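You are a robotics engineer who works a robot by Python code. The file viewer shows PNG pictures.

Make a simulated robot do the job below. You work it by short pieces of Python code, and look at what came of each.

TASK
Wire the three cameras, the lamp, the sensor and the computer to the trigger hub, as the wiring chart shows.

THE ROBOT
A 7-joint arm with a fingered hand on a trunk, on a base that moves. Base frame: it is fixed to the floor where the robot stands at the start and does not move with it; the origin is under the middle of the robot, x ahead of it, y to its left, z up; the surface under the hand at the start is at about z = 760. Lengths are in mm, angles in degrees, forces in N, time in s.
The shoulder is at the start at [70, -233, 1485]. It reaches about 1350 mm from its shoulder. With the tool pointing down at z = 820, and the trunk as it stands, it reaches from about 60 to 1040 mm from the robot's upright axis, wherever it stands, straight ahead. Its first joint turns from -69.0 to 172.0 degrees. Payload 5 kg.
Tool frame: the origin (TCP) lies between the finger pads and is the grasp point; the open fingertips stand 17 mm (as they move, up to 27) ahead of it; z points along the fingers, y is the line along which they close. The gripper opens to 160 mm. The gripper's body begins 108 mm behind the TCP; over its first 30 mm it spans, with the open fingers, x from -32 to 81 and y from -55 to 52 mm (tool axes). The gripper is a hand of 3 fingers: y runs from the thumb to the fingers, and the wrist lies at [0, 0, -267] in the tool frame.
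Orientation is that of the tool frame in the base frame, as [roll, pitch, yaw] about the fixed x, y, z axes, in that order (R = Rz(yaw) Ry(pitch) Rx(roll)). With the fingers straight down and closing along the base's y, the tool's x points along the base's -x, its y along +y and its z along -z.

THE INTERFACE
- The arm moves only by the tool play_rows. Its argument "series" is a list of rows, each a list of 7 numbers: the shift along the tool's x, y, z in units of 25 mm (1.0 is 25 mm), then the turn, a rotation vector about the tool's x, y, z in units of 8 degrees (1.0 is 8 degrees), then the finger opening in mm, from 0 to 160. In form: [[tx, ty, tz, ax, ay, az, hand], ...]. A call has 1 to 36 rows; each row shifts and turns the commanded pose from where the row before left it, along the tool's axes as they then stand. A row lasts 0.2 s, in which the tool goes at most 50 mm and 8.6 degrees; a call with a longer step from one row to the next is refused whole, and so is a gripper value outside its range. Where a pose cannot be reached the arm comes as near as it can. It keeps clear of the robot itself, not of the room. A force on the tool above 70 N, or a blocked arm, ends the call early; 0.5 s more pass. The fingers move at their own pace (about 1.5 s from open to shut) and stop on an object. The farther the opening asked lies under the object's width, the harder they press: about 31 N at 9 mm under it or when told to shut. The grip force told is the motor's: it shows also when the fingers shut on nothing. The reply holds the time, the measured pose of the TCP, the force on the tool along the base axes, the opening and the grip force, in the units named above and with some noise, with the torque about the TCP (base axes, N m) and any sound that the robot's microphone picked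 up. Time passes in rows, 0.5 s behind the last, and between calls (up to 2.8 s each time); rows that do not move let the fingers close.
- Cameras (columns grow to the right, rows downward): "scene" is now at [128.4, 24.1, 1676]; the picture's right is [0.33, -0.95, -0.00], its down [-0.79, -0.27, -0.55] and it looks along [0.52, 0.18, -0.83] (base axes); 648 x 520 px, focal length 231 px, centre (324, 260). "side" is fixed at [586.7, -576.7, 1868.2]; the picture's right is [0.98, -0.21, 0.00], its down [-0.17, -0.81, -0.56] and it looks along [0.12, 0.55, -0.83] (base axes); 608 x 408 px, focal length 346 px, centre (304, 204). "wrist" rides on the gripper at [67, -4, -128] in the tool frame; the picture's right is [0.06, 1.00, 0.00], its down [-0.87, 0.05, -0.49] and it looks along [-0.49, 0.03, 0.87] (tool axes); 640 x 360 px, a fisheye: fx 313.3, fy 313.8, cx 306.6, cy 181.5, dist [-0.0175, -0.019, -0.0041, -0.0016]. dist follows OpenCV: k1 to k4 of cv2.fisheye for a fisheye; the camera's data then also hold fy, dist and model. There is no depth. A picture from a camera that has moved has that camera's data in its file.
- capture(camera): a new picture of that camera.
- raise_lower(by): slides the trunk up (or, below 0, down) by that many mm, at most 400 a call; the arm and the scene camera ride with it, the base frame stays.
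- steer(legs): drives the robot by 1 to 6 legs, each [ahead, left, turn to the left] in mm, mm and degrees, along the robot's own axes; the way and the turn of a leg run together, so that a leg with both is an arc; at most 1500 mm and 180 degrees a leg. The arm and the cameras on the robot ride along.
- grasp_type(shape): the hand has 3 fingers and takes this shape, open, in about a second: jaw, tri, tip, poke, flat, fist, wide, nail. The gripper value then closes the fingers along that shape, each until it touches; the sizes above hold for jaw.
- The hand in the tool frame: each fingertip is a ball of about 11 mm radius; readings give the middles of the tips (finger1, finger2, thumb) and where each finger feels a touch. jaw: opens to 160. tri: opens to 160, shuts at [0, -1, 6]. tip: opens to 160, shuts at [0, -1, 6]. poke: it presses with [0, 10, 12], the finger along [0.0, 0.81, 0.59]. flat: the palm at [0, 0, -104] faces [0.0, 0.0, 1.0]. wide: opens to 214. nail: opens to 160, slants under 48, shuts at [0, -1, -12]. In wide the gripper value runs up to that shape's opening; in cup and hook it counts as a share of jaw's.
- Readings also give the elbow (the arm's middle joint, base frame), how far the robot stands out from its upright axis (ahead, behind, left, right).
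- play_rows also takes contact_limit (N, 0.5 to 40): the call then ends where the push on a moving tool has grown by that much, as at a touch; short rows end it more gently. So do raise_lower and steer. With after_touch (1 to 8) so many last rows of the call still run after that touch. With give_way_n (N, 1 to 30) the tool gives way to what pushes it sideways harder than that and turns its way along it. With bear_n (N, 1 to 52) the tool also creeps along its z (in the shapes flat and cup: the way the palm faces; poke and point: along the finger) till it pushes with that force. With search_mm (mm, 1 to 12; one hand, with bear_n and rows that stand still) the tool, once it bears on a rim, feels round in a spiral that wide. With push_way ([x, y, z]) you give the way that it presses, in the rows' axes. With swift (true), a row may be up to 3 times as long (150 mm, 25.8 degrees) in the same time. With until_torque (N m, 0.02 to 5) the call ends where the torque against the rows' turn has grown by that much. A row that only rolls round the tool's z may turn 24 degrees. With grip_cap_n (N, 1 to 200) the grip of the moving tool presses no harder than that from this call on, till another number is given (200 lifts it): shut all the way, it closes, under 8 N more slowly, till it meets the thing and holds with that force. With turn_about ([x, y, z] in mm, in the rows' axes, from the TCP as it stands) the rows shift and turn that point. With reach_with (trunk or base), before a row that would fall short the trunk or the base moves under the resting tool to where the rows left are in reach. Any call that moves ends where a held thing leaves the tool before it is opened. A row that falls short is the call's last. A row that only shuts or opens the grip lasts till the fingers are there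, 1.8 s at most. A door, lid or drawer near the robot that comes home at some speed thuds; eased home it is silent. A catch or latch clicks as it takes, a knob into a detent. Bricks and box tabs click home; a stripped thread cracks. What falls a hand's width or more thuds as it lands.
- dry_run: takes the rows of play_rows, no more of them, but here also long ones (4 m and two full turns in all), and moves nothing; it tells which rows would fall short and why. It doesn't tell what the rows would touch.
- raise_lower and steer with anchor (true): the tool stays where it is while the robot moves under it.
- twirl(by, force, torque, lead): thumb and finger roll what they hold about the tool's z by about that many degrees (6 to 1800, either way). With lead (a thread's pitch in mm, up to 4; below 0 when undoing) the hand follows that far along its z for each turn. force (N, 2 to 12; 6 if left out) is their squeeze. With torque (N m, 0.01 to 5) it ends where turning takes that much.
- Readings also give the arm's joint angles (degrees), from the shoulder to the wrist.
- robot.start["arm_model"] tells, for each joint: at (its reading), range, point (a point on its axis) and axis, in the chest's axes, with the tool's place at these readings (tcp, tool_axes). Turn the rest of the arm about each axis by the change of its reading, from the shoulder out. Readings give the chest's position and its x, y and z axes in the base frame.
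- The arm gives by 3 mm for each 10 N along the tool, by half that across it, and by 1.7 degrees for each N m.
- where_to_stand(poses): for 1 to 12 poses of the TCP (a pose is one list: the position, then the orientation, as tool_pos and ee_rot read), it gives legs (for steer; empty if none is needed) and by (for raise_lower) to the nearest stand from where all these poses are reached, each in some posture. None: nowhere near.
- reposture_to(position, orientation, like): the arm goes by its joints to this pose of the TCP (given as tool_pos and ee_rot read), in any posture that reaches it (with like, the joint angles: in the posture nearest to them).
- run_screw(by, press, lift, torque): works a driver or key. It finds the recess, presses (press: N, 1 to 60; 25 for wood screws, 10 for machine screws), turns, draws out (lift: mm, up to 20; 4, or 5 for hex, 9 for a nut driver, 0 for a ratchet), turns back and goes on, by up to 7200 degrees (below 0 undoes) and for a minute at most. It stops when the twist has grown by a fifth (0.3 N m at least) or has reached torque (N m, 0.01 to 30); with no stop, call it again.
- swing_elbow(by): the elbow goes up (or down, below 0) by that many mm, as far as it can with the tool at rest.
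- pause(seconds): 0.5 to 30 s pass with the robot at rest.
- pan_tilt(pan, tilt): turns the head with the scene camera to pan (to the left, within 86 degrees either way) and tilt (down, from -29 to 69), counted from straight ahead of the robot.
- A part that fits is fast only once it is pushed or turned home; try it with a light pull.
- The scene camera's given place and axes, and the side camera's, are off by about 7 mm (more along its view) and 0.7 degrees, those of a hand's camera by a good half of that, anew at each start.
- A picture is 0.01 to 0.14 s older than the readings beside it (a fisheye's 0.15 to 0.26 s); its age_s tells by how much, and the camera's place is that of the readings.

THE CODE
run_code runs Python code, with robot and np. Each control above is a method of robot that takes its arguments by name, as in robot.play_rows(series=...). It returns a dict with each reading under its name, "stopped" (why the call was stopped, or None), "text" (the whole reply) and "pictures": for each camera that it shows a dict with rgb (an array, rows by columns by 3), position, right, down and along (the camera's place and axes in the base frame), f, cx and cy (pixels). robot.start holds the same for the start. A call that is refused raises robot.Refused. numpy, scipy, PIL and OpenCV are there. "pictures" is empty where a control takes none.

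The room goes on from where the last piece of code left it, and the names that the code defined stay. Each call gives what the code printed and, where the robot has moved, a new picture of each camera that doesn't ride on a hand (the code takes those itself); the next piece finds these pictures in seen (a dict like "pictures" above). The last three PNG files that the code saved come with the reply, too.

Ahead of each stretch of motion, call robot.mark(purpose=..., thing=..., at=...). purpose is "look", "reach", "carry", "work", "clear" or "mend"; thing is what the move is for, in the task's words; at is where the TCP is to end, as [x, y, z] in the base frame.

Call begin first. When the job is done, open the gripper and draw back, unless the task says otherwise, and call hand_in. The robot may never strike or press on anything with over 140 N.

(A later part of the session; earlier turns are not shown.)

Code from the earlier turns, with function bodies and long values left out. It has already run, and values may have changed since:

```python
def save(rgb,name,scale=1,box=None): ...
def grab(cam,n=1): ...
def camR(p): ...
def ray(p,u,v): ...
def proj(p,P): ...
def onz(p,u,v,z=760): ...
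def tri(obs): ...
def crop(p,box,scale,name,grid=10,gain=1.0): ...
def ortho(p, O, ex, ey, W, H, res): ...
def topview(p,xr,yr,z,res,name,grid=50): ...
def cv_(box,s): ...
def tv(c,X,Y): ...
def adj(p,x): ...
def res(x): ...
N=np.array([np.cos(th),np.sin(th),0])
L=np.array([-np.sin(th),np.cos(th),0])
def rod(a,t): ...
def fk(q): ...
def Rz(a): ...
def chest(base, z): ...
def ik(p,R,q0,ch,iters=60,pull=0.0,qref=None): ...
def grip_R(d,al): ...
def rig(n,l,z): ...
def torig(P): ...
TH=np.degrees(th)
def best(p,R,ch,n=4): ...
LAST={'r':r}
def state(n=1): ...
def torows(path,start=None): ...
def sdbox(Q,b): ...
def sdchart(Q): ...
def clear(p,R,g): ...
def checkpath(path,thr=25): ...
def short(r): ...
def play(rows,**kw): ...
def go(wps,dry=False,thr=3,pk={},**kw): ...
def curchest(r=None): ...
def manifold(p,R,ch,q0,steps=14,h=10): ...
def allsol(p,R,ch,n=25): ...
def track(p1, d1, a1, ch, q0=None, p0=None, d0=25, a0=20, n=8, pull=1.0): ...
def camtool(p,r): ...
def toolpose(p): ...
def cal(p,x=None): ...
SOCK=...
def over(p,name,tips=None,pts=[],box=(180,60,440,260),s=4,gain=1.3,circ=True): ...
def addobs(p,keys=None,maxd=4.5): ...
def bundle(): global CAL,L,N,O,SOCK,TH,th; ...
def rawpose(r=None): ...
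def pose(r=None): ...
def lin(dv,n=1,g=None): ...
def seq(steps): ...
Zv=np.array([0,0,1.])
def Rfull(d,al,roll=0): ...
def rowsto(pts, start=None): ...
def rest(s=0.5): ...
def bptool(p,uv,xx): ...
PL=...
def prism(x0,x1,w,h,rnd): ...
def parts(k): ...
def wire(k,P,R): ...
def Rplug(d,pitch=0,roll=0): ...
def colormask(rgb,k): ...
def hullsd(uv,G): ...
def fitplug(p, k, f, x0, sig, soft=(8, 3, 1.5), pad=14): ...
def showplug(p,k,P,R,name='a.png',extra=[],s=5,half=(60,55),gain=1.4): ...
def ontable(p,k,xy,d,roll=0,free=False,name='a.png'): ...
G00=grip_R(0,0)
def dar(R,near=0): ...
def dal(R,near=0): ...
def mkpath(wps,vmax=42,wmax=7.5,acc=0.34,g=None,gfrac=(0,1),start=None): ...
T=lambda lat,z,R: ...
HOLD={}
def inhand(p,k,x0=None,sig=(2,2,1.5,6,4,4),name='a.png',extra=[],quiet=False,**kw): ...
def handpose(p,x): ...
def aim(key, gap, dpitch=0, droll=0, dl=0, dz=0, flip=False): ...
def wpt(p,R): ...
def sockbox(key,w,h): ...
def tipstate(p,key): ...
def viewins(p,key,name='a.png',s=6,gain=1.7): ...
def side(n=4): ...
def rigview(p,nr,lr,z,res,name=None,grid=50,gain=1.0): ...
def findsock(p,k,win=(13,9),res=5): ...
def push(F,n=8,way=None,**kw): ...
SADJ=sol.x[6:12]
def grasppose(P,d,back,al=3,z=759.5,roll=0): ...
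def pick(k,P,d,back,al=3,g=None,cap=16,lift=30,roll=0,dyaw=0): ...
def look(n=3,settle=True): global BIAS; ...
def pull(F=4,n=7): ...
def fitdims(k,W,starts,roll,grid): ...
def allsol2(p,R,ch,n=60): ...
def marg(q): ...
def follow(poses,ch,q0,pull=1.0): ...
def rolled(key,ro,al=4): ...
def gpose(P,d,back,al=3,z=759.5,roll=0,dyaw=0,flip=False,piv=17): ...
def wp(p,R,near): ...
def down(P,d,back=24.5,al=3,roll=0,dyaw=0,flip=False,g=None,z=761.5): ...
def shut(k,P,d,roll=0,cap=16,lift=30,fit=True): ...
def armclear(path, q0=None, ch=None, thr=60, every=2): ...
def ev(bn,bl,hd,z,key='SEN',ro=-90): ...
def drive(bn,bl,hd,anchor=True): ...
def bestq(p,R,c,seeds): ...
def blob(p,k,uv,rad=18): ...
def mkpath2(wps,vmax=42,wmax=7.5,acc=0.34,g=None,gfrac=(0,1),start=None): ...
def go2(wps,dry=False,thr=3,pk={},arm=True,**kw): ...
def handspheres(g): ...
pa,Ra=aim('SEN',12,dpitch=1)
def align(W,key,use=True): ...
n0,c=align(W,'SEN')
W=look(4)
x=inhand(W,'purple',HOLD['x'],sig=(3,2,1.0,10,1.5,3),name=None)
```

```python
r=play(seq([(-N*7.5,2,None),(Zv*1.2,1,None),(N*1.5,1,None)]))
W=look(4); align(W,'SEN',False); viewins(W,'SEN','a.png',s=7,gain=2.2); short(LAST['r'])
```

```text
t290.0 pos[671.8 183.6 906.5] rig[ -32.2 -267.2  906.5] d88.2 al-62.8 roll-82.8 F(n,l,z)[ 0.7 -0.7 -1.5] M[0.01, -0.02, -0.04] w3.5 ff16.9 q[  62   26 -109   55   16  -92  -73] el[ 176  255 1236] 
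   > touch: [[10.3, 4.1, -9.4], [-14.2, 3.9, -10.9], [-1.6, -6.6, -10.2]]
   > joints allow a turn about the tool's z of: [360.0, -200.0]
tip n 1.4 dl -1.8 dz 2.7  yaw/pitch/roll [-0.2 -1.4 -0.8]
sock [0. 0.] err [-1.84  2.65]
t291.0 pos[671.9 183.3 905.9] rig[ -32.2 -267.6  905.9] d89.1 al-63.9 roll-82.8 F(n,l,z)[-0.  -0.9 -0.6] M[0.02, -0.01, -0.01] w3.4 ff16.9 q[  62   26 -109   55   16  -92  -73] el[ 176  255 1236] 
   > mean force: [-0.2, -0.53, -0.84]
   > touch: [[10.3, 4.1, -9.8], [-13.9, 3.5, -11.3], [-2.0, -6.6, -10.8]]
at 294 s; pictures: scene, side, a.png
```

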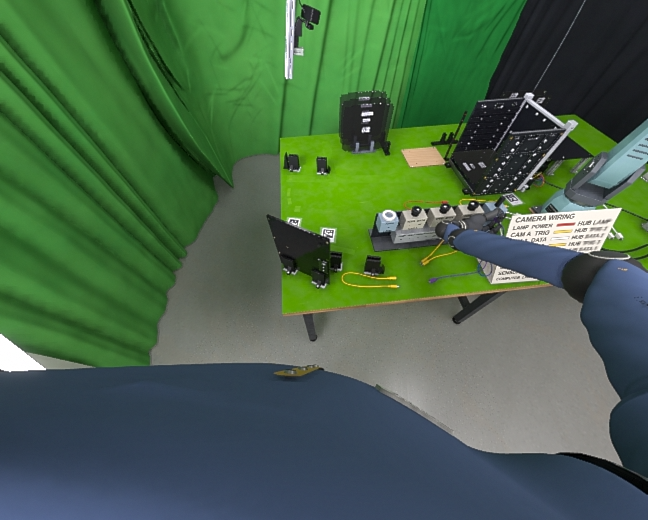

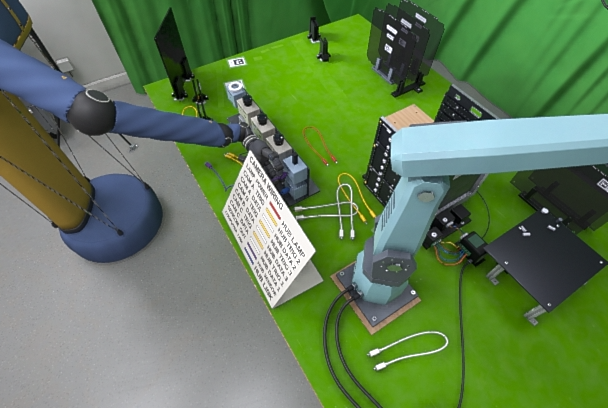

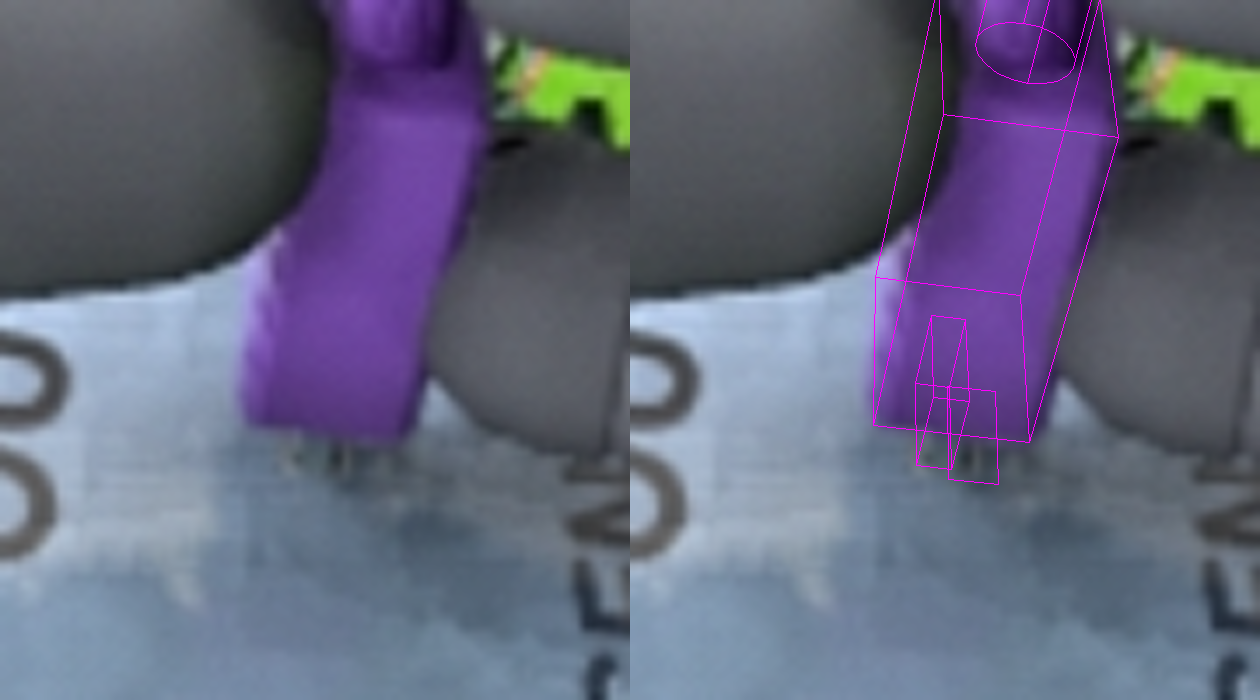

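```python
r=play(seq([(-Zv*0.3+N*2,1,None)]))
r=push(14,8,search_mm=2.5)
W=look(4); align(W,'SEN',False); x=inhand(W,'purple',HOLD['x'],sig=(3,2,1.0,10,1.5,3),name=None); viewins(W,'SEN','a.png',s=7,gain=2.2); short(LAST['r'])
```

```text
t298.2 pos[672.  183.  904.6] rig[ -32.2 -267.9  904.6] d88.8 al-63.5 roll-82.8 F(n,l,z)[-2.8 -0.6 -1. ] M[-0.01, 0.01, 0.03] w3.4 ff23.8 q[  62   26 -109   55   16  -92  -73] el[ 176  258 1233] 
   > touch: [[11.4, 4.7, -8.4], [-14.5, 4.6, -11.4], [-2.9, -7.5, -10.3]]
   > joints allow a turn about the tool's z of: [360.0, -200.0]
t302.3 pos[678.8 183.8 905.2] rig[ -25.6 -269.5  905.2] d91.2 al-64.5 roll-82.1 F(n,l,z)[-3.3  1.1 -0.3] M[0.05, -0.02, 0.01] w2.2 ff24.1 q[  63   26 -109   55   15  -91  -73] el[ 178  252 1235] STOP:stopped in row 8: it sank and bears again, or is held from two sides; the commanded pose is now the measured one
   > mean force: [-6.01, -1.89, 0.16]
   > touch: [[11.2, 4.0, -8.4], [-13.3, 5.0, -11.0], [-2.7, -7.4, -9.3]]
   > joints allow a turn about the tool's z of: [360.0, -190.0]
   > the tool went since the first touch: [6.4, -0.2, 0.8]
   > heard: snap
   > stopped in row 8: it sank and bears again, or is held from two sides; the commanded pose is now the measured one
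tip n 8.7 dl -1.7 dz 0.8  yaw/pitch/roll [ 1.2 -0.8 -0.6]
sock [0. 0.] err [-1.72  0.8 ]
in hand [-26.   -3.3  -5.3  -6.4   4.7  84.3] rms 0.05
t302.8 pos[679.3 185.2 904.4] rig[ -24.7 -268.3  904.4] d90.5 al-63.9 roll-82.1 F(n,l,z)[-2.1 -0.9 -0.1] M[0.03, -0.04, -0.03] w2.2 ff21.7 q[  63   26 -109   55   15  -91  -73] el[ 178  252 1235] 
   > mean force: [-2.33, -0.59, -0.01]
   > touch: [[11.2, 3.9, -9.3], [-13.8, 5.0, -10.1], [-2.4, -7.4, -8.9]]
at 303 s; pictures: scene, side, a.png
```

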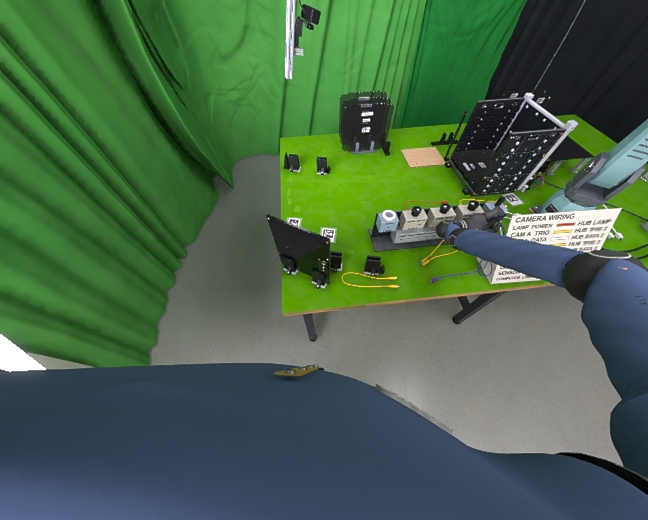

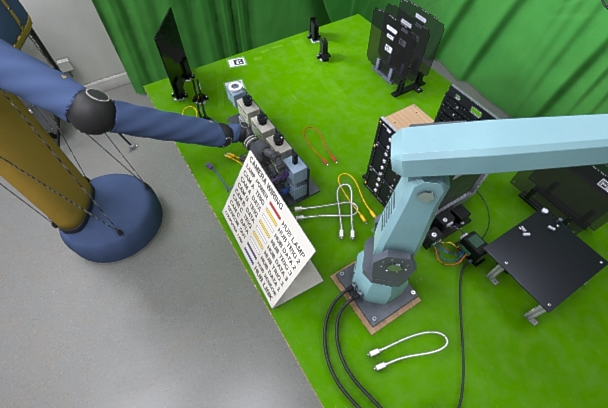

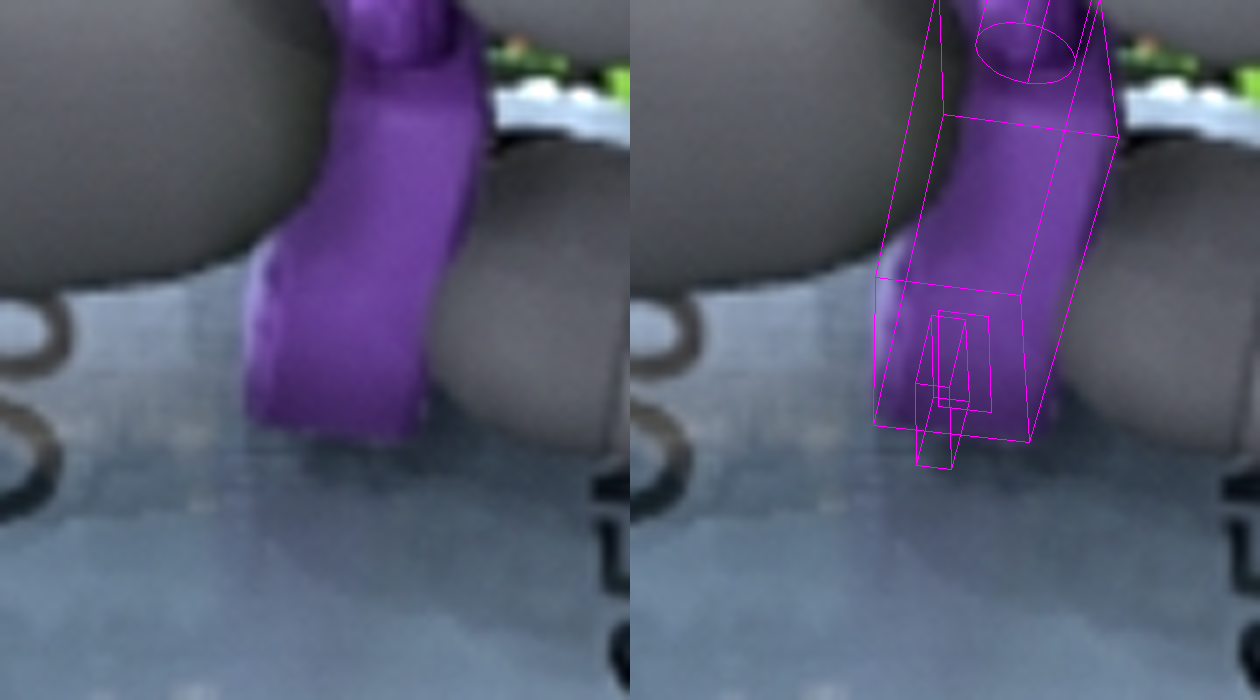

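```python
p0=pose()[0]; r=pull(3.5,6); print('moved',torig(pose()[0])-torig(p0))
Sx=adj(grab('scene',4),SADJ); rigview(Sx,(-300,20),(-250,250),764,2.4,'a.png',50,1.2)
```

```text
t304.4 pos[679.1 184.7 905.2] rig[ -25.  -268.7  905.2] d90.5 al-63.9 roll-82.1 F(n,l,z)[ 3.6 -0.4  0.2] M[0.03, -0.03, -0.06] w2.1 ff23.8 q[  63   26 -109   55   15  -91  -73] el[ 176  256 1240] 
   > mean force: [3.27, 1.26, -0.66]
   > touch: [[11.1, 4.4, -9.2], [-13.3, 5.3, -10.7], [-3.4, -6.4, -9.9]]
   > joints allow a turn about the tool's z of: [360.0, -190.0]
moved [-0.35916794 -0.40124604  0.8       ]
at 304 s; pictures: scene, side, a.png
```

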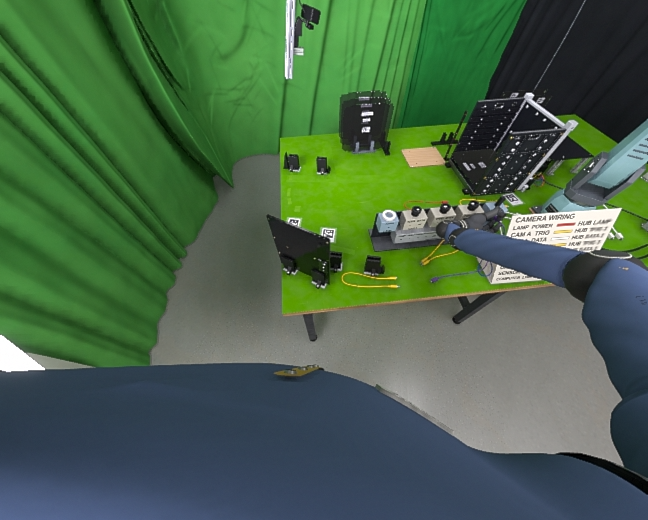

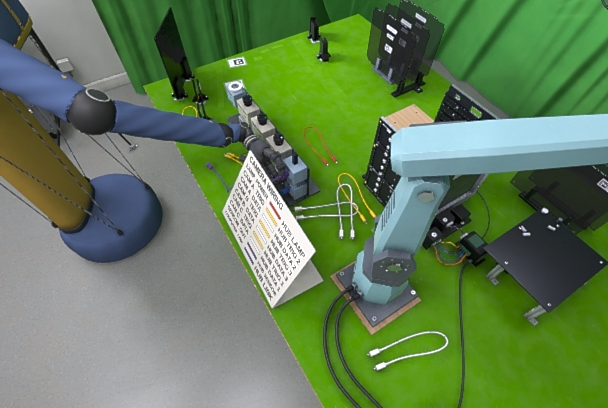

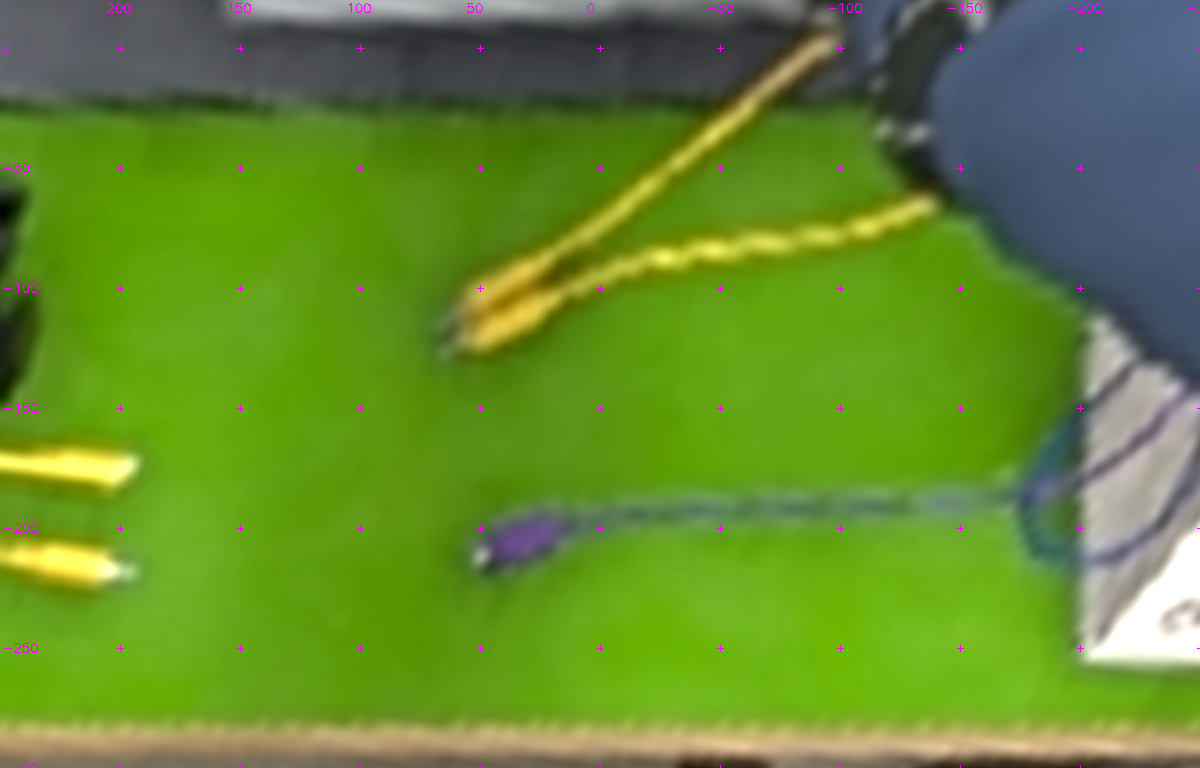

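```python
p,R=pose()
c2=rig(-205,32,765); d2=130
pg,Rg=gpose(c2+Rplug(d2)[:,0]*13.5,d2,25.5,4.5,810)
wps=[(p+L*24-N*5,R),(p+L*80-N*35+Zv*10,R),(rig(-125,-90,925),50,14,-76),(rig(-180,-15,880),95,10,-38),(pg,Rg)]
go2(wps,dry=True,g=26)
```

```text
near: {'rig': (5, 0), 'lens': (15, 0)}
24 rows (not run)
would fall short: row 9, 10, 11, 12, 13, 14, 15, 16, 17, 18, 19, 20, 21 (row 9: joint 3 at its end (1 is at the shoulder); short by 14.0 mm and 6.0 degrees; another posture of the arm reaches the last pose; with reach_with the robot looks for a place from which the rows are in reach)
arm near: {'rig': (15, 0), 'lens': (27, 0)} ik err 318.7 q [  72.   42. -101.   86.  -67.   -7.  -92.] elbow [-559. -137. 1340.]
at 304 s; pictures: scene, side
```

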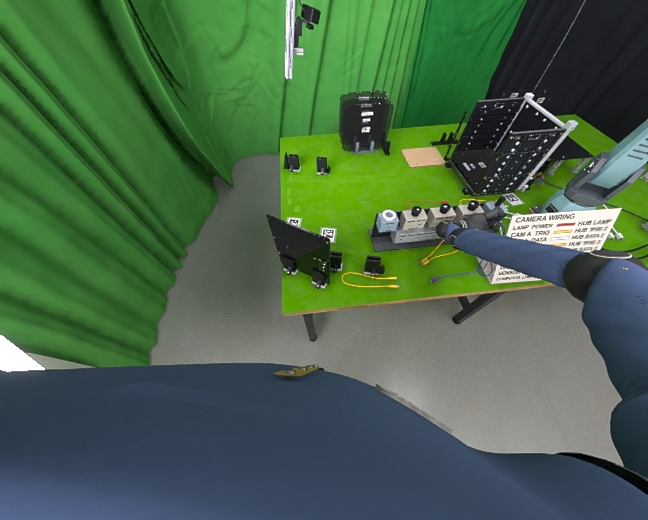

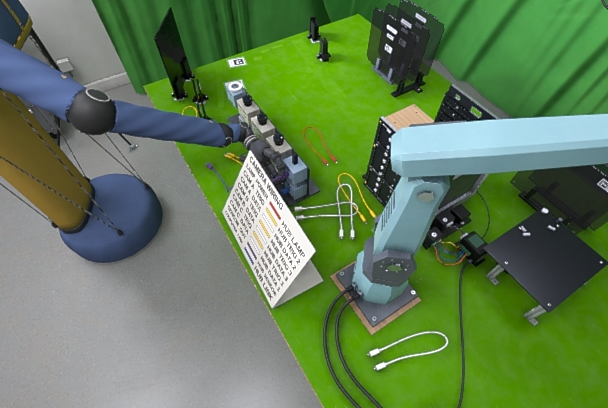

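```python
def tryrows(path):
    m=max(1,int(np.ceil(len(path)/36))); t=robot.dry_run(series=torows(path[::-1][::m][::-1]))['text'].split('\nfingertips')[0]; return t[:150]
V={}
V['a']=[(rig(-110,-125,950),30,17,-75),(rig(-160,-80,960),40,32,-42),(rig(-185,-20,900),80,20,-12)]
V['b']=[(rig(-105,-140,930),40,15,-70),(rig(-150,-100,915),60,20,-42),(rig(-185,-40,870),95,12,-15)]
V['c']=[(rig(-105,-140,930),30,20,-62),(rig(-150,-100,915),45,25,-30),(rig(-185,-40,870),90,12,-8)]
V['d']=[(rig(-105,-140,930),55,8,-80),(rig(-150,-110,915),85,8,-60),(rig(-185,-50,870),110,5,-25)]
V['e']=[(rig(-110,-140,960),35,30,-78),(rig(-150,-100,975),45,50,-45),(rig(-185,-30,900),90,25,-12)]
for k,v in V.items():
    path=mkpath2([(p+L*24-N*5,R),(p+L*70-N*32+Zv*8,R)]+v+[(pg,Rg)],g=26); print(k,len(path),checkpath(path),tryrows(path))
```

```text
a 27 {'rig': (5, 0), 'lens': (15, 0)} every row is in reach
b 25 {'rig': (5, 0), 'lens': (15, 0)} every row is in reach
c 26 {'rig': (5, 0), 'lens': (15, 0)} every row is in reach
d 24 {'rig': (5, 0), 'lens': (15, 0)} would fall short: row 8, 9, 10, 11, 12, 13, 14, 15, 16, 17 (row 8: joint 3 at its end (1 is at the shoulder); short by 9.0 mm and 6.0 degrees; another
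e 29 {'rig': (5, 0), 'lens': (15, 0)} would fall short: row 8, 9, 10, 11, 12, 13, 14, 15, 16 (row 8: joint 3 at its end (1 is at the shoulder); short by 9.0 mm and 6.0 degrees; another pos
at 304 s; pictures: scene, side
```

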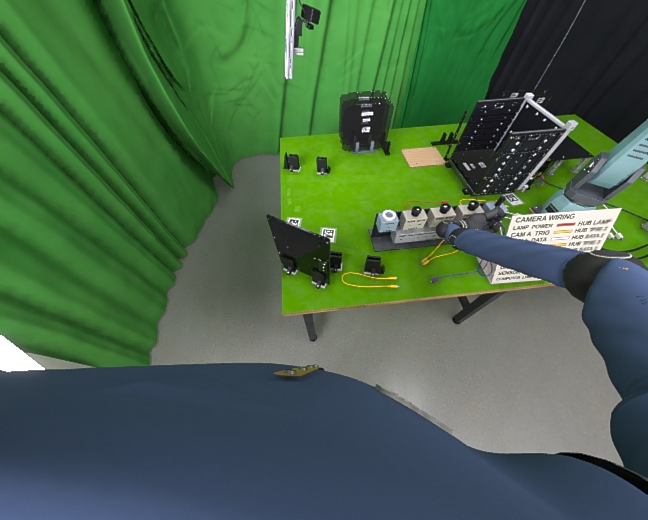

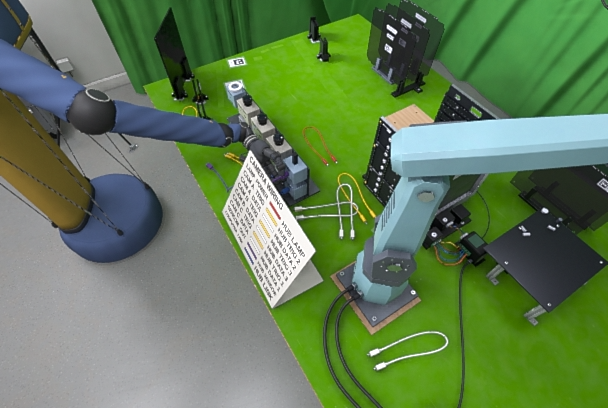

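```python
robot.mark(purpose='clear',thing='purple plug in SENSOR OUT',at=[float(v) for v in p+L*24])
r=play(lin(N*1.0,1,22))
robot.mark(purpose='reach',thing='second purple plug',at=[float(v) for v in pg-Zv*50])
p,R=pose()
r=go2([(p+L*24-N*4,R),(p+L*70-N*32+Zv*8,R)]+V['c']+[(pg,Rg)],g=26)
W=look(4); save(np.clip(W['rgb']*1.3,0,255),'c.png',2)
for ro in(0,90): P,d=ontable(W,'purple',c2[:2],d2,roll=ro,name='a.png' if ro==0 else 'b.png')
```

```text
t305.1 pos[678.8 184.7 904.8] rig[ -25.3 -268.6  904.8] d90.5 al-63.9 roll-82.1 F(n,l,z)[-0.2 -0.2 -0.6] M[-0.01, 0.0, -0.01] w18.8 ff0.1 q[  63   26 -109   55   15  -91  -72] el[ 177  255 1236] 
   > joints allow a turn about the tool's z of: [360.0, -190.0]
near: {'rig': (5, 0), 'lens': (15, 0)}
t310.9 pos[413.8 396.7 809. ] rig[-201.7   21.4  809. ] d129.9 al4.4 roll0.0 F(n,l,z)[ 0.1 -0.  -0.1] M[-0.01, -0.04, 0.02] w25.3 ff0.0 q[ 65  43 -88  86 -74 -13 -94] el[ 107  127 1300] 
   > joints allow a turn about the tool's z of: [270.0, -80.0]
purple mid [402.7 416.4 125.8] front [394.8 427.4 764.4] rms 0.115
purple mid [404.9 414.2 119.9] front [398.2 425.9 766.5] rms 0.36
at 311 s; pictures: scene, side, c.png, a.png, b.png
```

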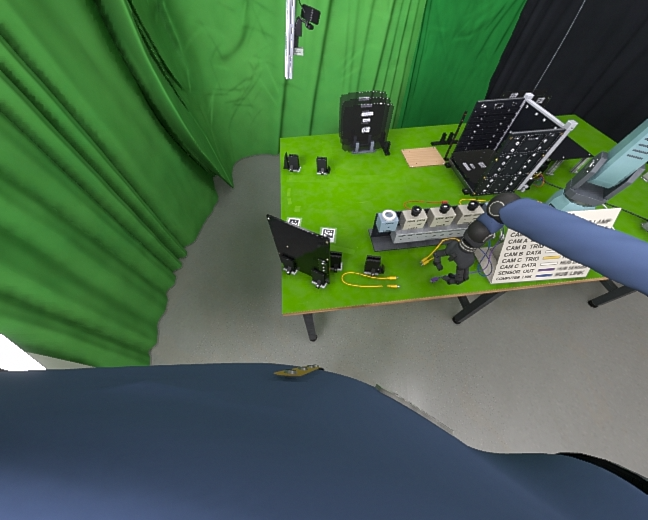

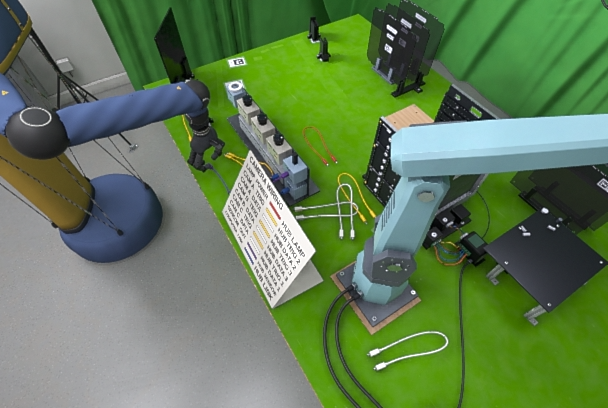

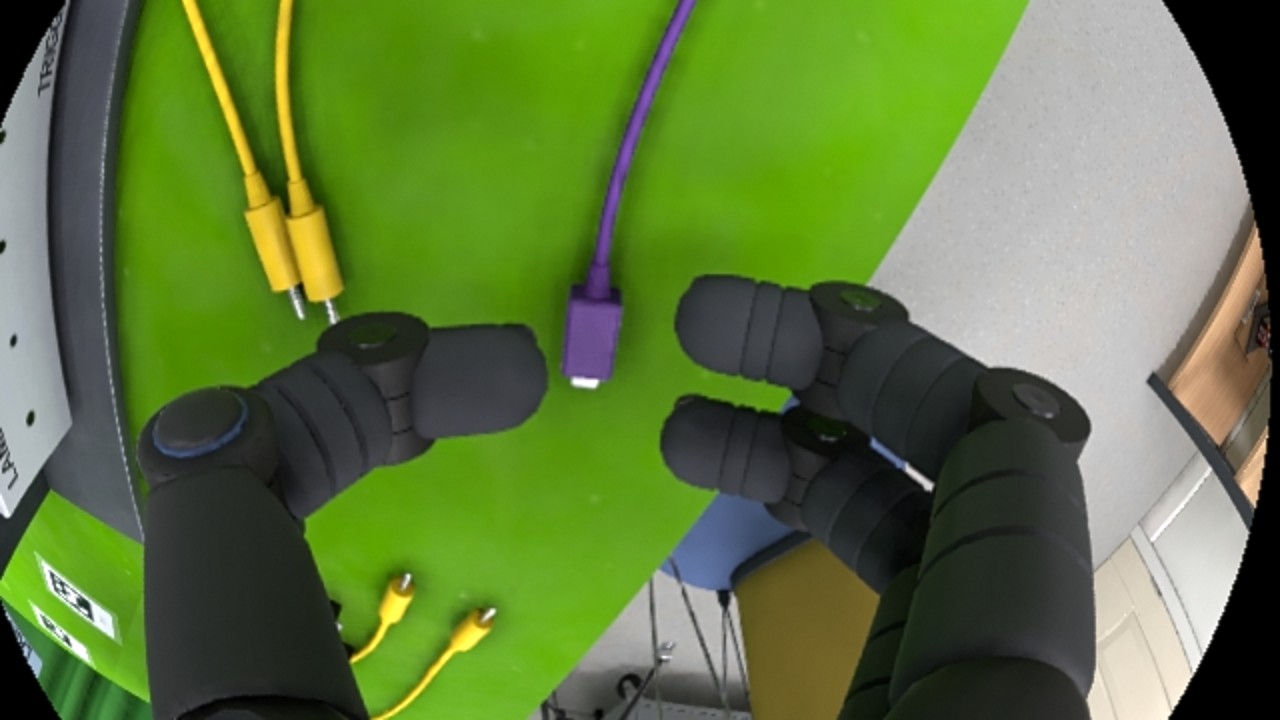

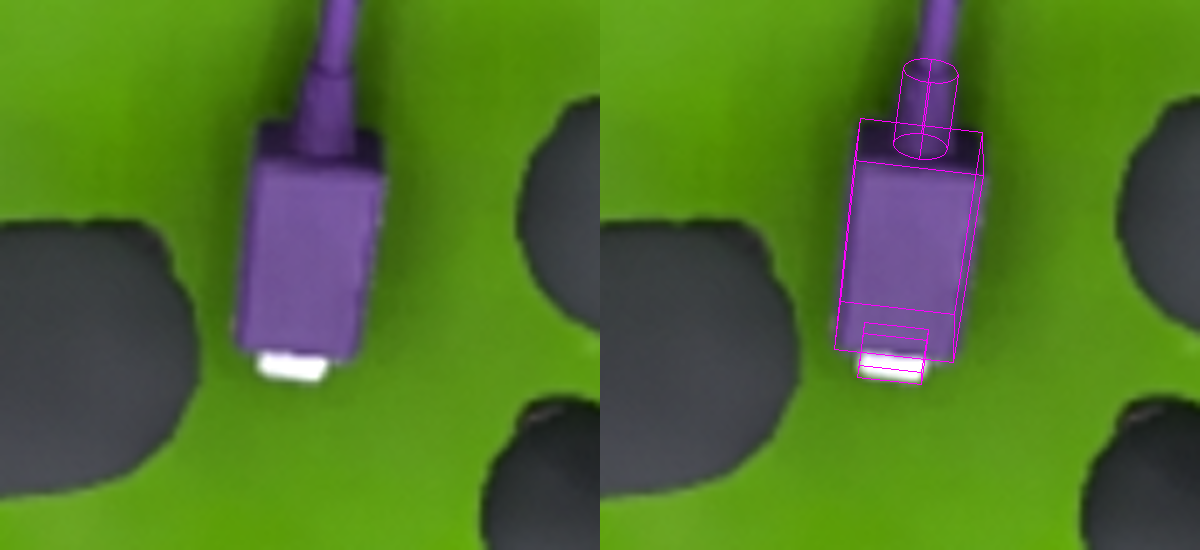

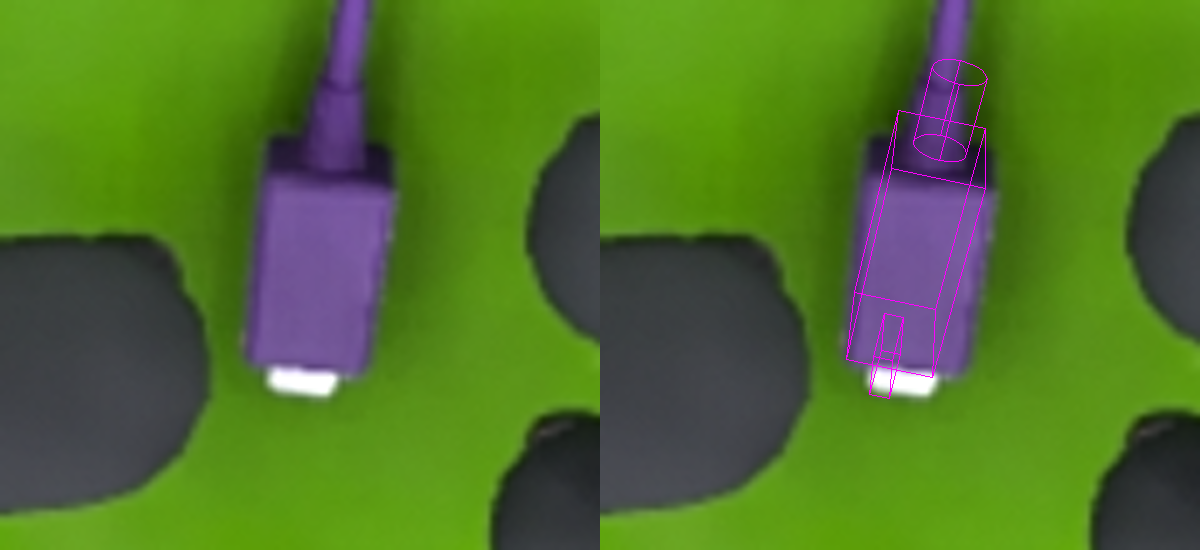

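```python
o=fitdims('purple',W,[((402.7,416.4),125.8)],0,[dict(w=w,h=h,L=L_) for w in(15,15.5,16) for h in(10,10.8) for L_ in(26,27)]); print(o[:4]); PL['purple'].update(o[0][1])
WY=W
P,d=ontable(W,'purple',(402.7,416.4),125.8,name=None)
pg,Rg=gpose(P,d,25.5,4.5,780)
r=go2([(pg,Rg)],g=25)
W=look(3); P,d=ontable(W,'purple',(402.7,416.4),d,name=None)
r=down(P,d,25.5,4.5)
if pose()[0][2]<763:
    r=shut('purple',P,d,0)
    W=look(3); x=inhand(W,'purple',[-26,-0.5,-4.5,0,4.5,0],sig=(3,2,1.0,10,2,3)); HOLD['x']=x
else: W=look(3)
save(np.clip(W['rgb']*1.3,0,255),'b.png',2)
```

```text
[(np.float64(0.095), {'w': 15, 'h': 10.8, 'L': 26}), (np.float64(0.1), {'w': 15, 'h': 10, 'L': 26}), (np.float64(0.101), {'w': 15, 'h': 10, 'L': 27}), (np.float64(0.113), {'w': 15.5, 'h': 10, 'L': 26})]
purple mid [402.6 416.6 125.8] front [395.  427.1 764.4] rms 0.095
t312.6 pos[407.3 403.5 780.2] rig[-205.4   30.   780.2] d126.1 al4.3 roll0.2 F(n,l,z)[ 0.8 -0.4  0.1] M[0.04, 0.03, -0.01] w25.3 ff0.0 q[ 63  41 -88  84 -72 -14 -91] el[ 110  136 1281] 
   > joints allow a turn about the tool's z of: [270.0, -90.0]
purple mid [401.9 417.1 126. ] front [394.3 427.6 764.4] rms 0.095
t314.4 pos[409.4 408.1 762.2] rig[-201.9   33.5  762.2] d126.2 al4.8 roll-0.5 F(n,l,z)[-0.7 -0.1  0.3] M[0.02, 0.0, 0.0] w25.3 ff0.0 q[ 62  41 -88  83 -70 -14 -93] el[ 105  136 1269] 
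   > joints allow a turn about the tool's z of: [270.0, -100.0]
t315.2 pos[409.5 409.1 760.4] rig[-201.5   34.4  760.4] d126.3 al4.6 roll-0.3 F(n,l,z)[-0.7 -0.7  2.9] M[-0.08, -0.01, -0.01] w25.6 ff0.1 q[ 61  41 -88  83 -70 -15 -93] el[ 107  139 1269] 
   > mean force: [-0.4, -0.3, 1.91]
   > touch: [[21.7, 15.7, -1.9], -, -]
   > joints allow a turn about the tool's z of: [270.0, -100.0]
purple mid [403.5 417.7 126.1] front [395.8 428.2 764.4] rms 0.112
as on table [-25.   -1.7  -2.5  -0.    4.7   0.3] z 759.8
t316.3 pos[408.7 407.  760.2] rig[-202.9   32.7  760.2] d126.2 al4.6 roll-0.4 F(n,l,z)[-0.7  0.2  3.4] M[-0.08, 0.02, 0.0] w10.7 ff0.2 q[ 61  41 -88  83 -70 -15 -93] el[ 108  141 1270] 
   > touch: [[17.5, 7.3, -2.3], -, [-0.1, -8.7, -12.1]]
   > joints allow a turn about the tool's z of: [270.0, -100.0]
t318.1 pos[407.8 406.4 788.8] rig[-203.9   32.5  788.8] d126.2 al4.7 roll-0.5 F(n,l,z)[ 0.3  0.3 -1. ] M[0.05, 0.01, -0.05] w7.9 ff15.9 q[ 63  42 -87  86 -72 -14 -91] el[ 106  129 1282] 
   > touch: [[12.8, 1.4, -9.0], [-15.2, 8.0, -12.0], [0.1, -7.5, -11.5]]
   > joints allow a turn about the tool's z of: [260.0, -90.0]
[[15.5, 9.0, -12.1], [-14.2, 16.8, -12.0], [0.3, -18.4, -14.0]]
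in hand [-24.5  -0.6  -4.9   1.1   4.2  -2.6] rms 0.143
at 319 s; pictures: scene, side, a.png, b.png
```

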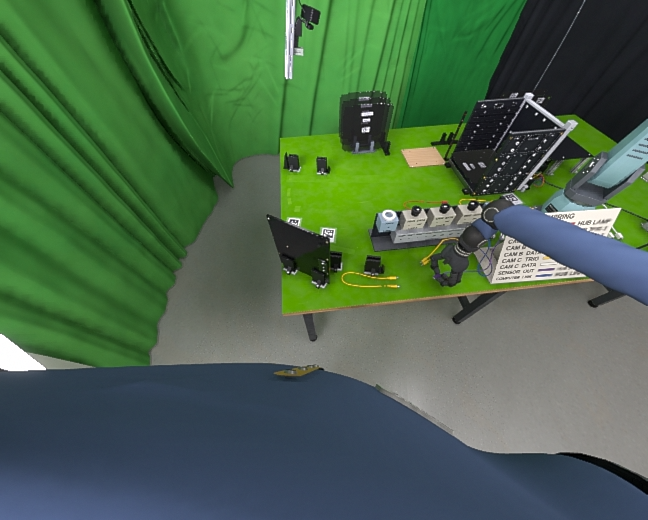

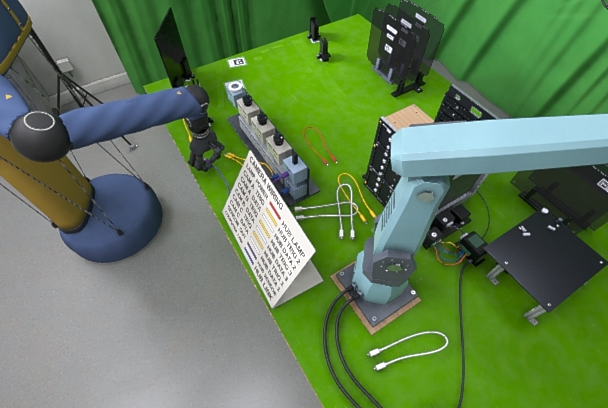

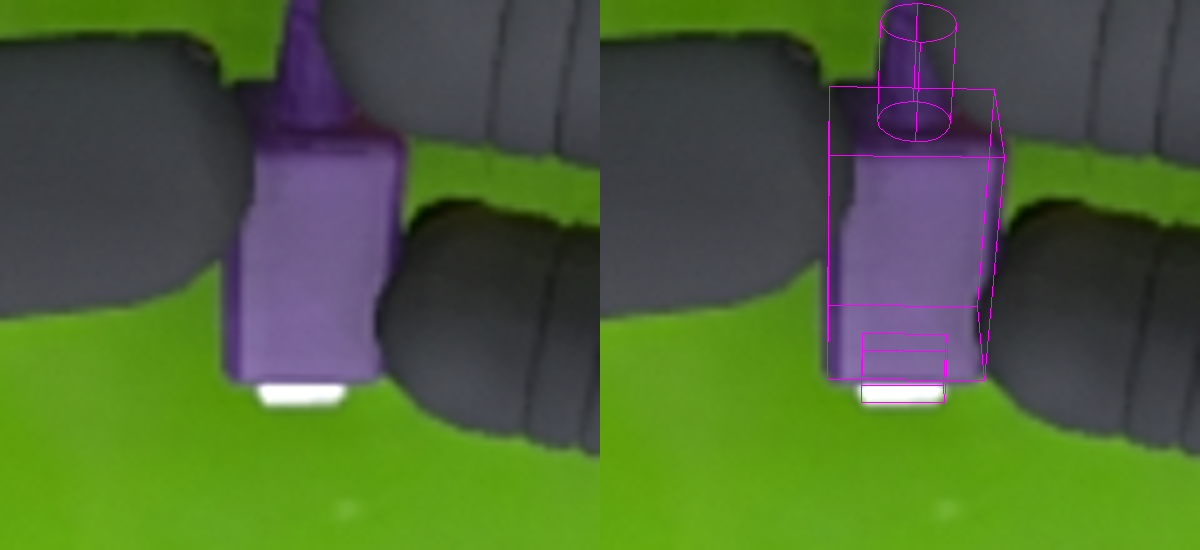

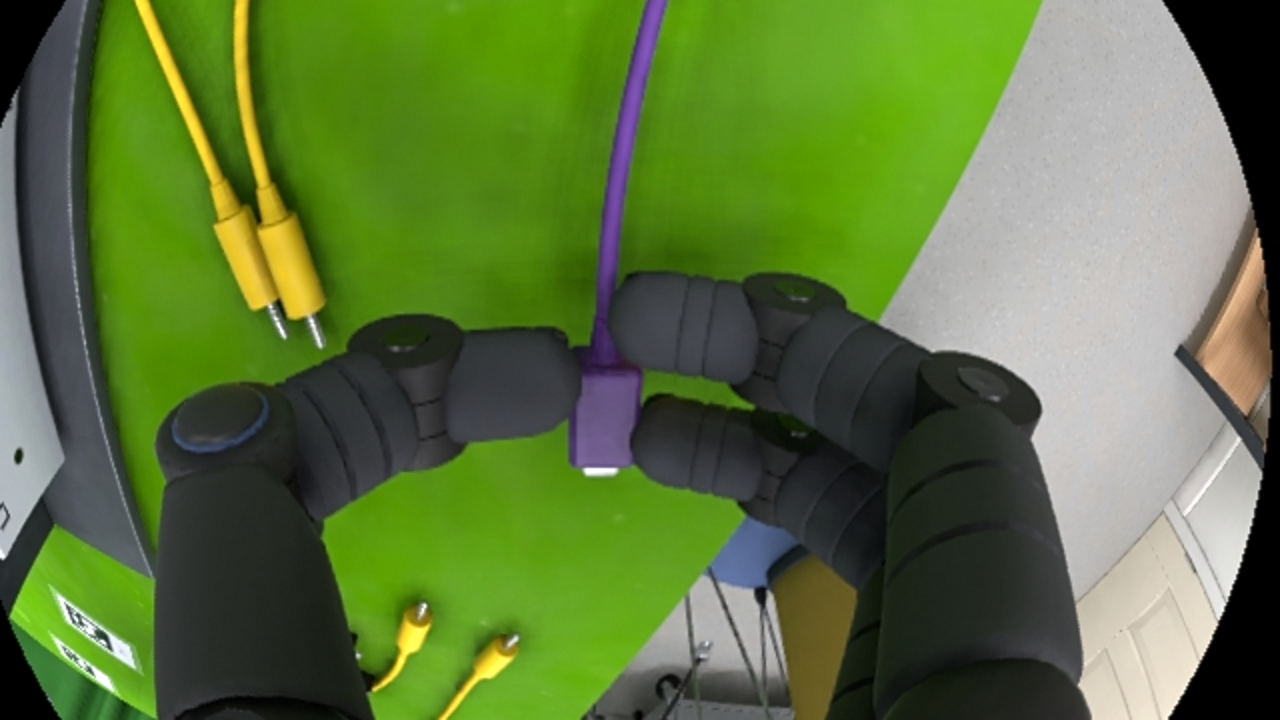

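```python
HOLD['x']=np.array([-24.5,-0.6,-4.7,1.0,4.4,-2.0])
pa,Ra=aim('hSEN',20,dpitch=0,droll=-5,dz=9); print(dar(Ra),torig(pa))
wps=[(rig(-160,-30,835),80,5,0),(rig(-95,-115,832),35,5,-2),(pa,Ra)]
go2(wps,dry=True)
robot.mark(purpose='carry',thing='purple plug to HUB SENSOR',at=[float(v) for v in aim('hSEN',-7)[0]])
r=go2(wps)
W=look(5); 
for k in('hD1','hD2','hD3','hSEN','CD','CT'): print(k,findsock(W,k))
x=inhand(W,'purple',HOLD['x'],sig=(3,2,1.0,10,1.5,3),name=None); tipstate(W,'hSEN'); viewins(W,'hSEN','a.png'); save(np.clip(W['rgb']*1.3,0,255),'b.png',2)
```

```text
(np.float64(19.032962761023782), np.float64(4.45157957098312), np.float64(-2.9228302344956845)) [ -51.05305194 -138.92697677  812.11856531]
near: {'rig': (24, 16)}
17 rows (not run)
every row is in reach
arm near: {'chart': (54, 16)} ik err 0.0 q [ 72.  31. -94.  52. -65.  -7.  -3.] elbow [-475.  -80. 1321.]
near: {'rig': (24, 16)}
t322.4 pos[611.  296.7 810.8] rig[ -50.6 -140.2  810.8] d19.0 al4.1 roll-3.2 F(n,l,z)[-0.4 -1.1 -0.2] M[-0.02, -0.01, -0.03] w7.4 ff16.0 q[ 65  32 -77  52 -71 -19 -10] el[ 175  212 1281] 
   > touch: [[13.3, 0.6, -8.4], [-14.4, 8.1, -12.6], [-0.2, -8.4, -11.3]]
   > joints allow a turn about the tool's z of: [360.0, -200.0]
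hD1 None
hD2 None
hD3 (array([366.9616245 , 255.94022198]), (-3.76, 0.39), (8.6, 6.6))
hSEN (array([301.29632011, 251.87364789]), (-0.97, 0.3), (9.6, 3.6))
CD None
CT None
in hand [-23.1  -0.5  -5.9   2.1   3.7  -2.2] rms 0.042
tip n -19.3 dl -1.8 dz 6.8  yaw/pitch/roll [-0.1  0.1 -5.3]
at 323 s; pictures: scene, side, a.png, b.png
```

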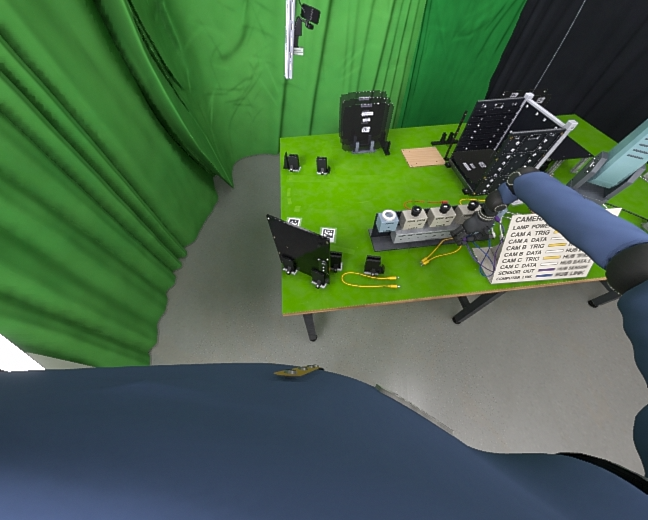

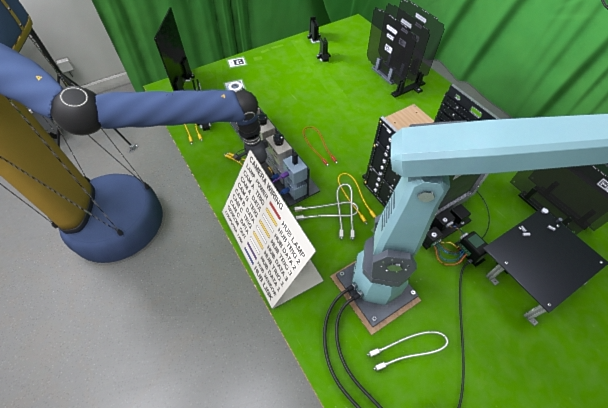

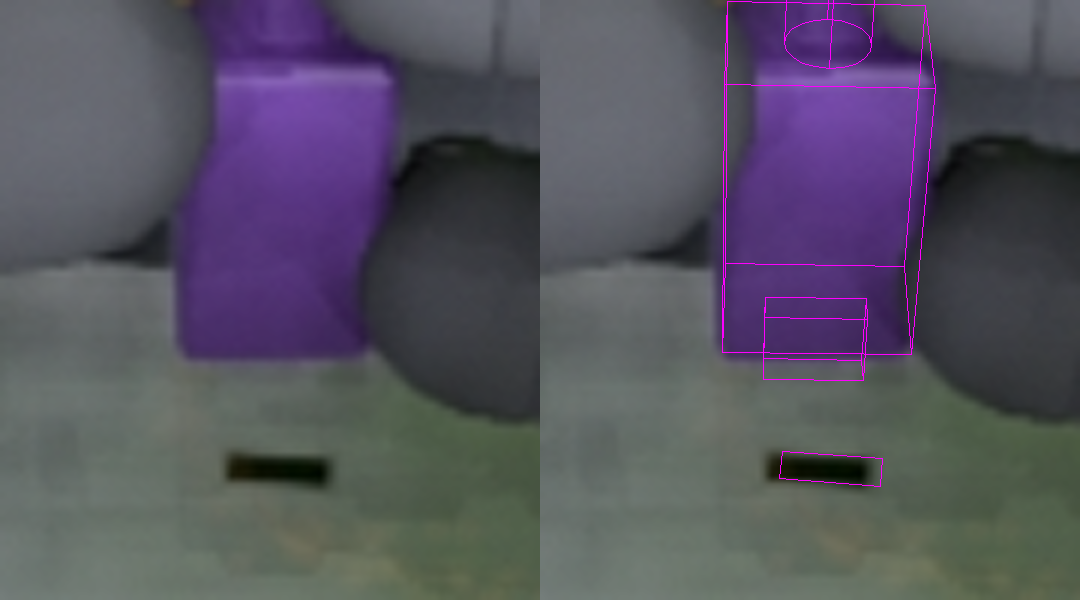

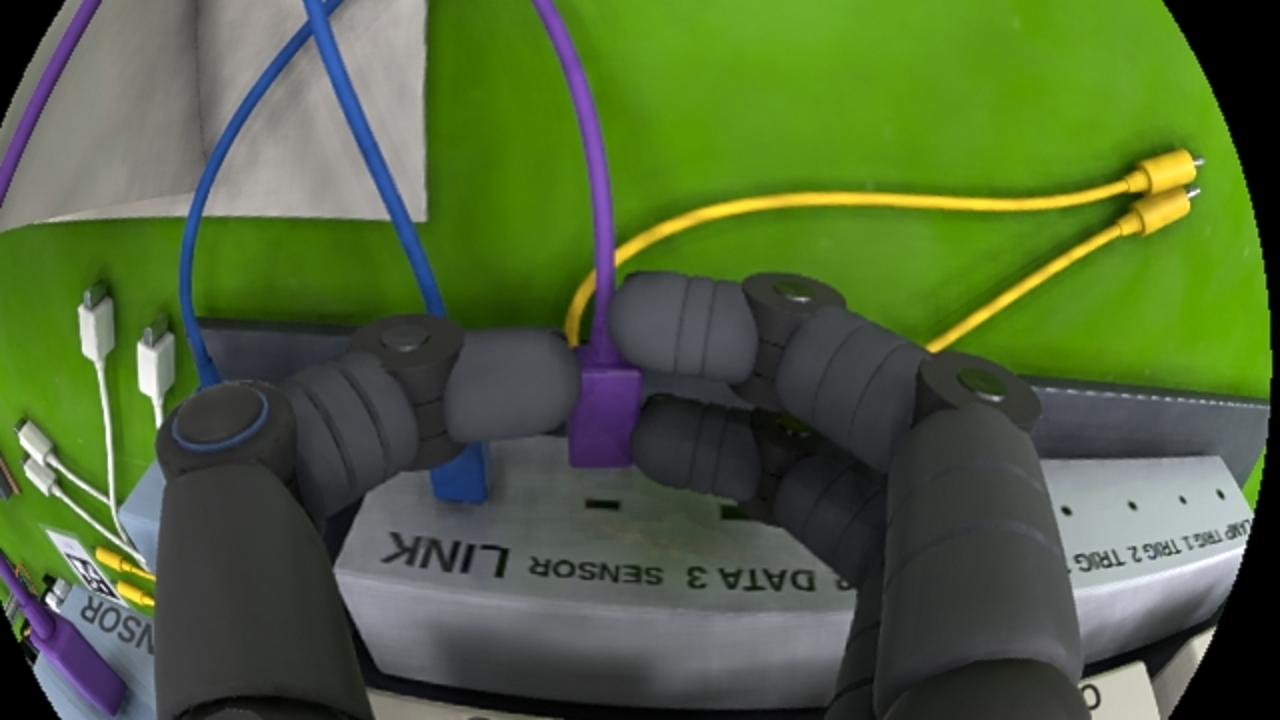

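```python
def aim2(key,gap,dpitch=0,droll=0,dyaw=0,dl=0,dz=0):
    x=HOLD['x']; Rh=G00.T@Rplug(*x[3:6]); Rp=Rplug(TH+dyaw,-dpitch,droll); R=Rp@Rh.T
    tip=x[:3]+Rh[:,0]*PL[HOLD['k']]['tl']; l,z=SOCK[key]
    return rig(-gap,l+dl,z+dz)-R@tip,R
p1,R1=aim2('hSEN',2.5,-2,-6,-2,-1,8); print(dar(R1),torig(p1),clear(p1,R1,10)['rig'])
r=play(rowsto([(p1,R1,None,4)]),contact_limit=3)
if not r['stopped']: r=play(seq([(-Zv*7.7,4,None)]),contact_limit=2)
W=look(5); align(W,'hSEN',False); viewins(W,'hSEN','a.png',7,2); save(np.clip(W['rgb']*1.3,0,255),'b.png',2); short(LAST['r'])
```

```text
(np.float64(17.169627216912176), np.float64(2.4645716758584646), np.float64(-3.9551621623145703)) [ -33.72634636 -138.95163788  812.19542925] 3.3762616445461155
t324.3 pos[626.6 304.7 812.5] rig[ -33.2 -138.   812.5] d17.1 al2.2 roll-3.9 F(n,l,z)[ 0.3 -0.4 -1. ] M[0.0, -0.03, 0.0] w7.4 ff15.8 q[ 66  28 -78  46 -73 -19  -9] el[ 197  241 1284] 
   > touch: [[12.2, 0.5, -8.8], [-15.8, 7.5, -11.6], [0.0, -9.2, -11.2]]
   > joints allow a turn about the tool's z of: [360.0, -200.0]
t326.1 pos[627.  303.1 805.9] rig[ -33.4 -139.6  805.9] d17.0 al2.3 roll-4.0 F(n,l,z)[-1.2 -0.1  1. ] M[0.02, -0.03, -0.02] w7.4 ff15.8 q[ 66  27 -78  45 -72 -19 -10] el[ 198  246 1282] 
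   > touch: [[13.1, 0.7, -8.0], [-15.2, 8.5, -12.0], [0.0, -10.8, -10.5]]
   > joints allow a turn about the tool's z of: [360.0, -200.0]
tip n -1.5 dl -0.5 dz 0.7  yaw/pitch/roll [-2.2  2.1 -6. ]
sock [0. 0.] err [-0.53  0.69]
t326.7 pos[627.2 304.5 805. ] rig[ -32.8 -138.4  805. ] d17.0 al2.3 roll-4.0 F(n,l,z)[-0.7 -0.1 -0.4] M[0.01, -0.01, -0.01] w7.4 ff16.1 q[ 66  27 -78  45 -72 -19 -10] el[ 198  246 1282] 
   > mean force: [-0.33, -0.09, 0.07]
   > touch: [[13.3, 1.1, -8.9], [-15.9, 8.0, -11.8], [0.4, -10.2, -11.0]]
at 327 s; pictures: scene, side, a.png, b.png
```

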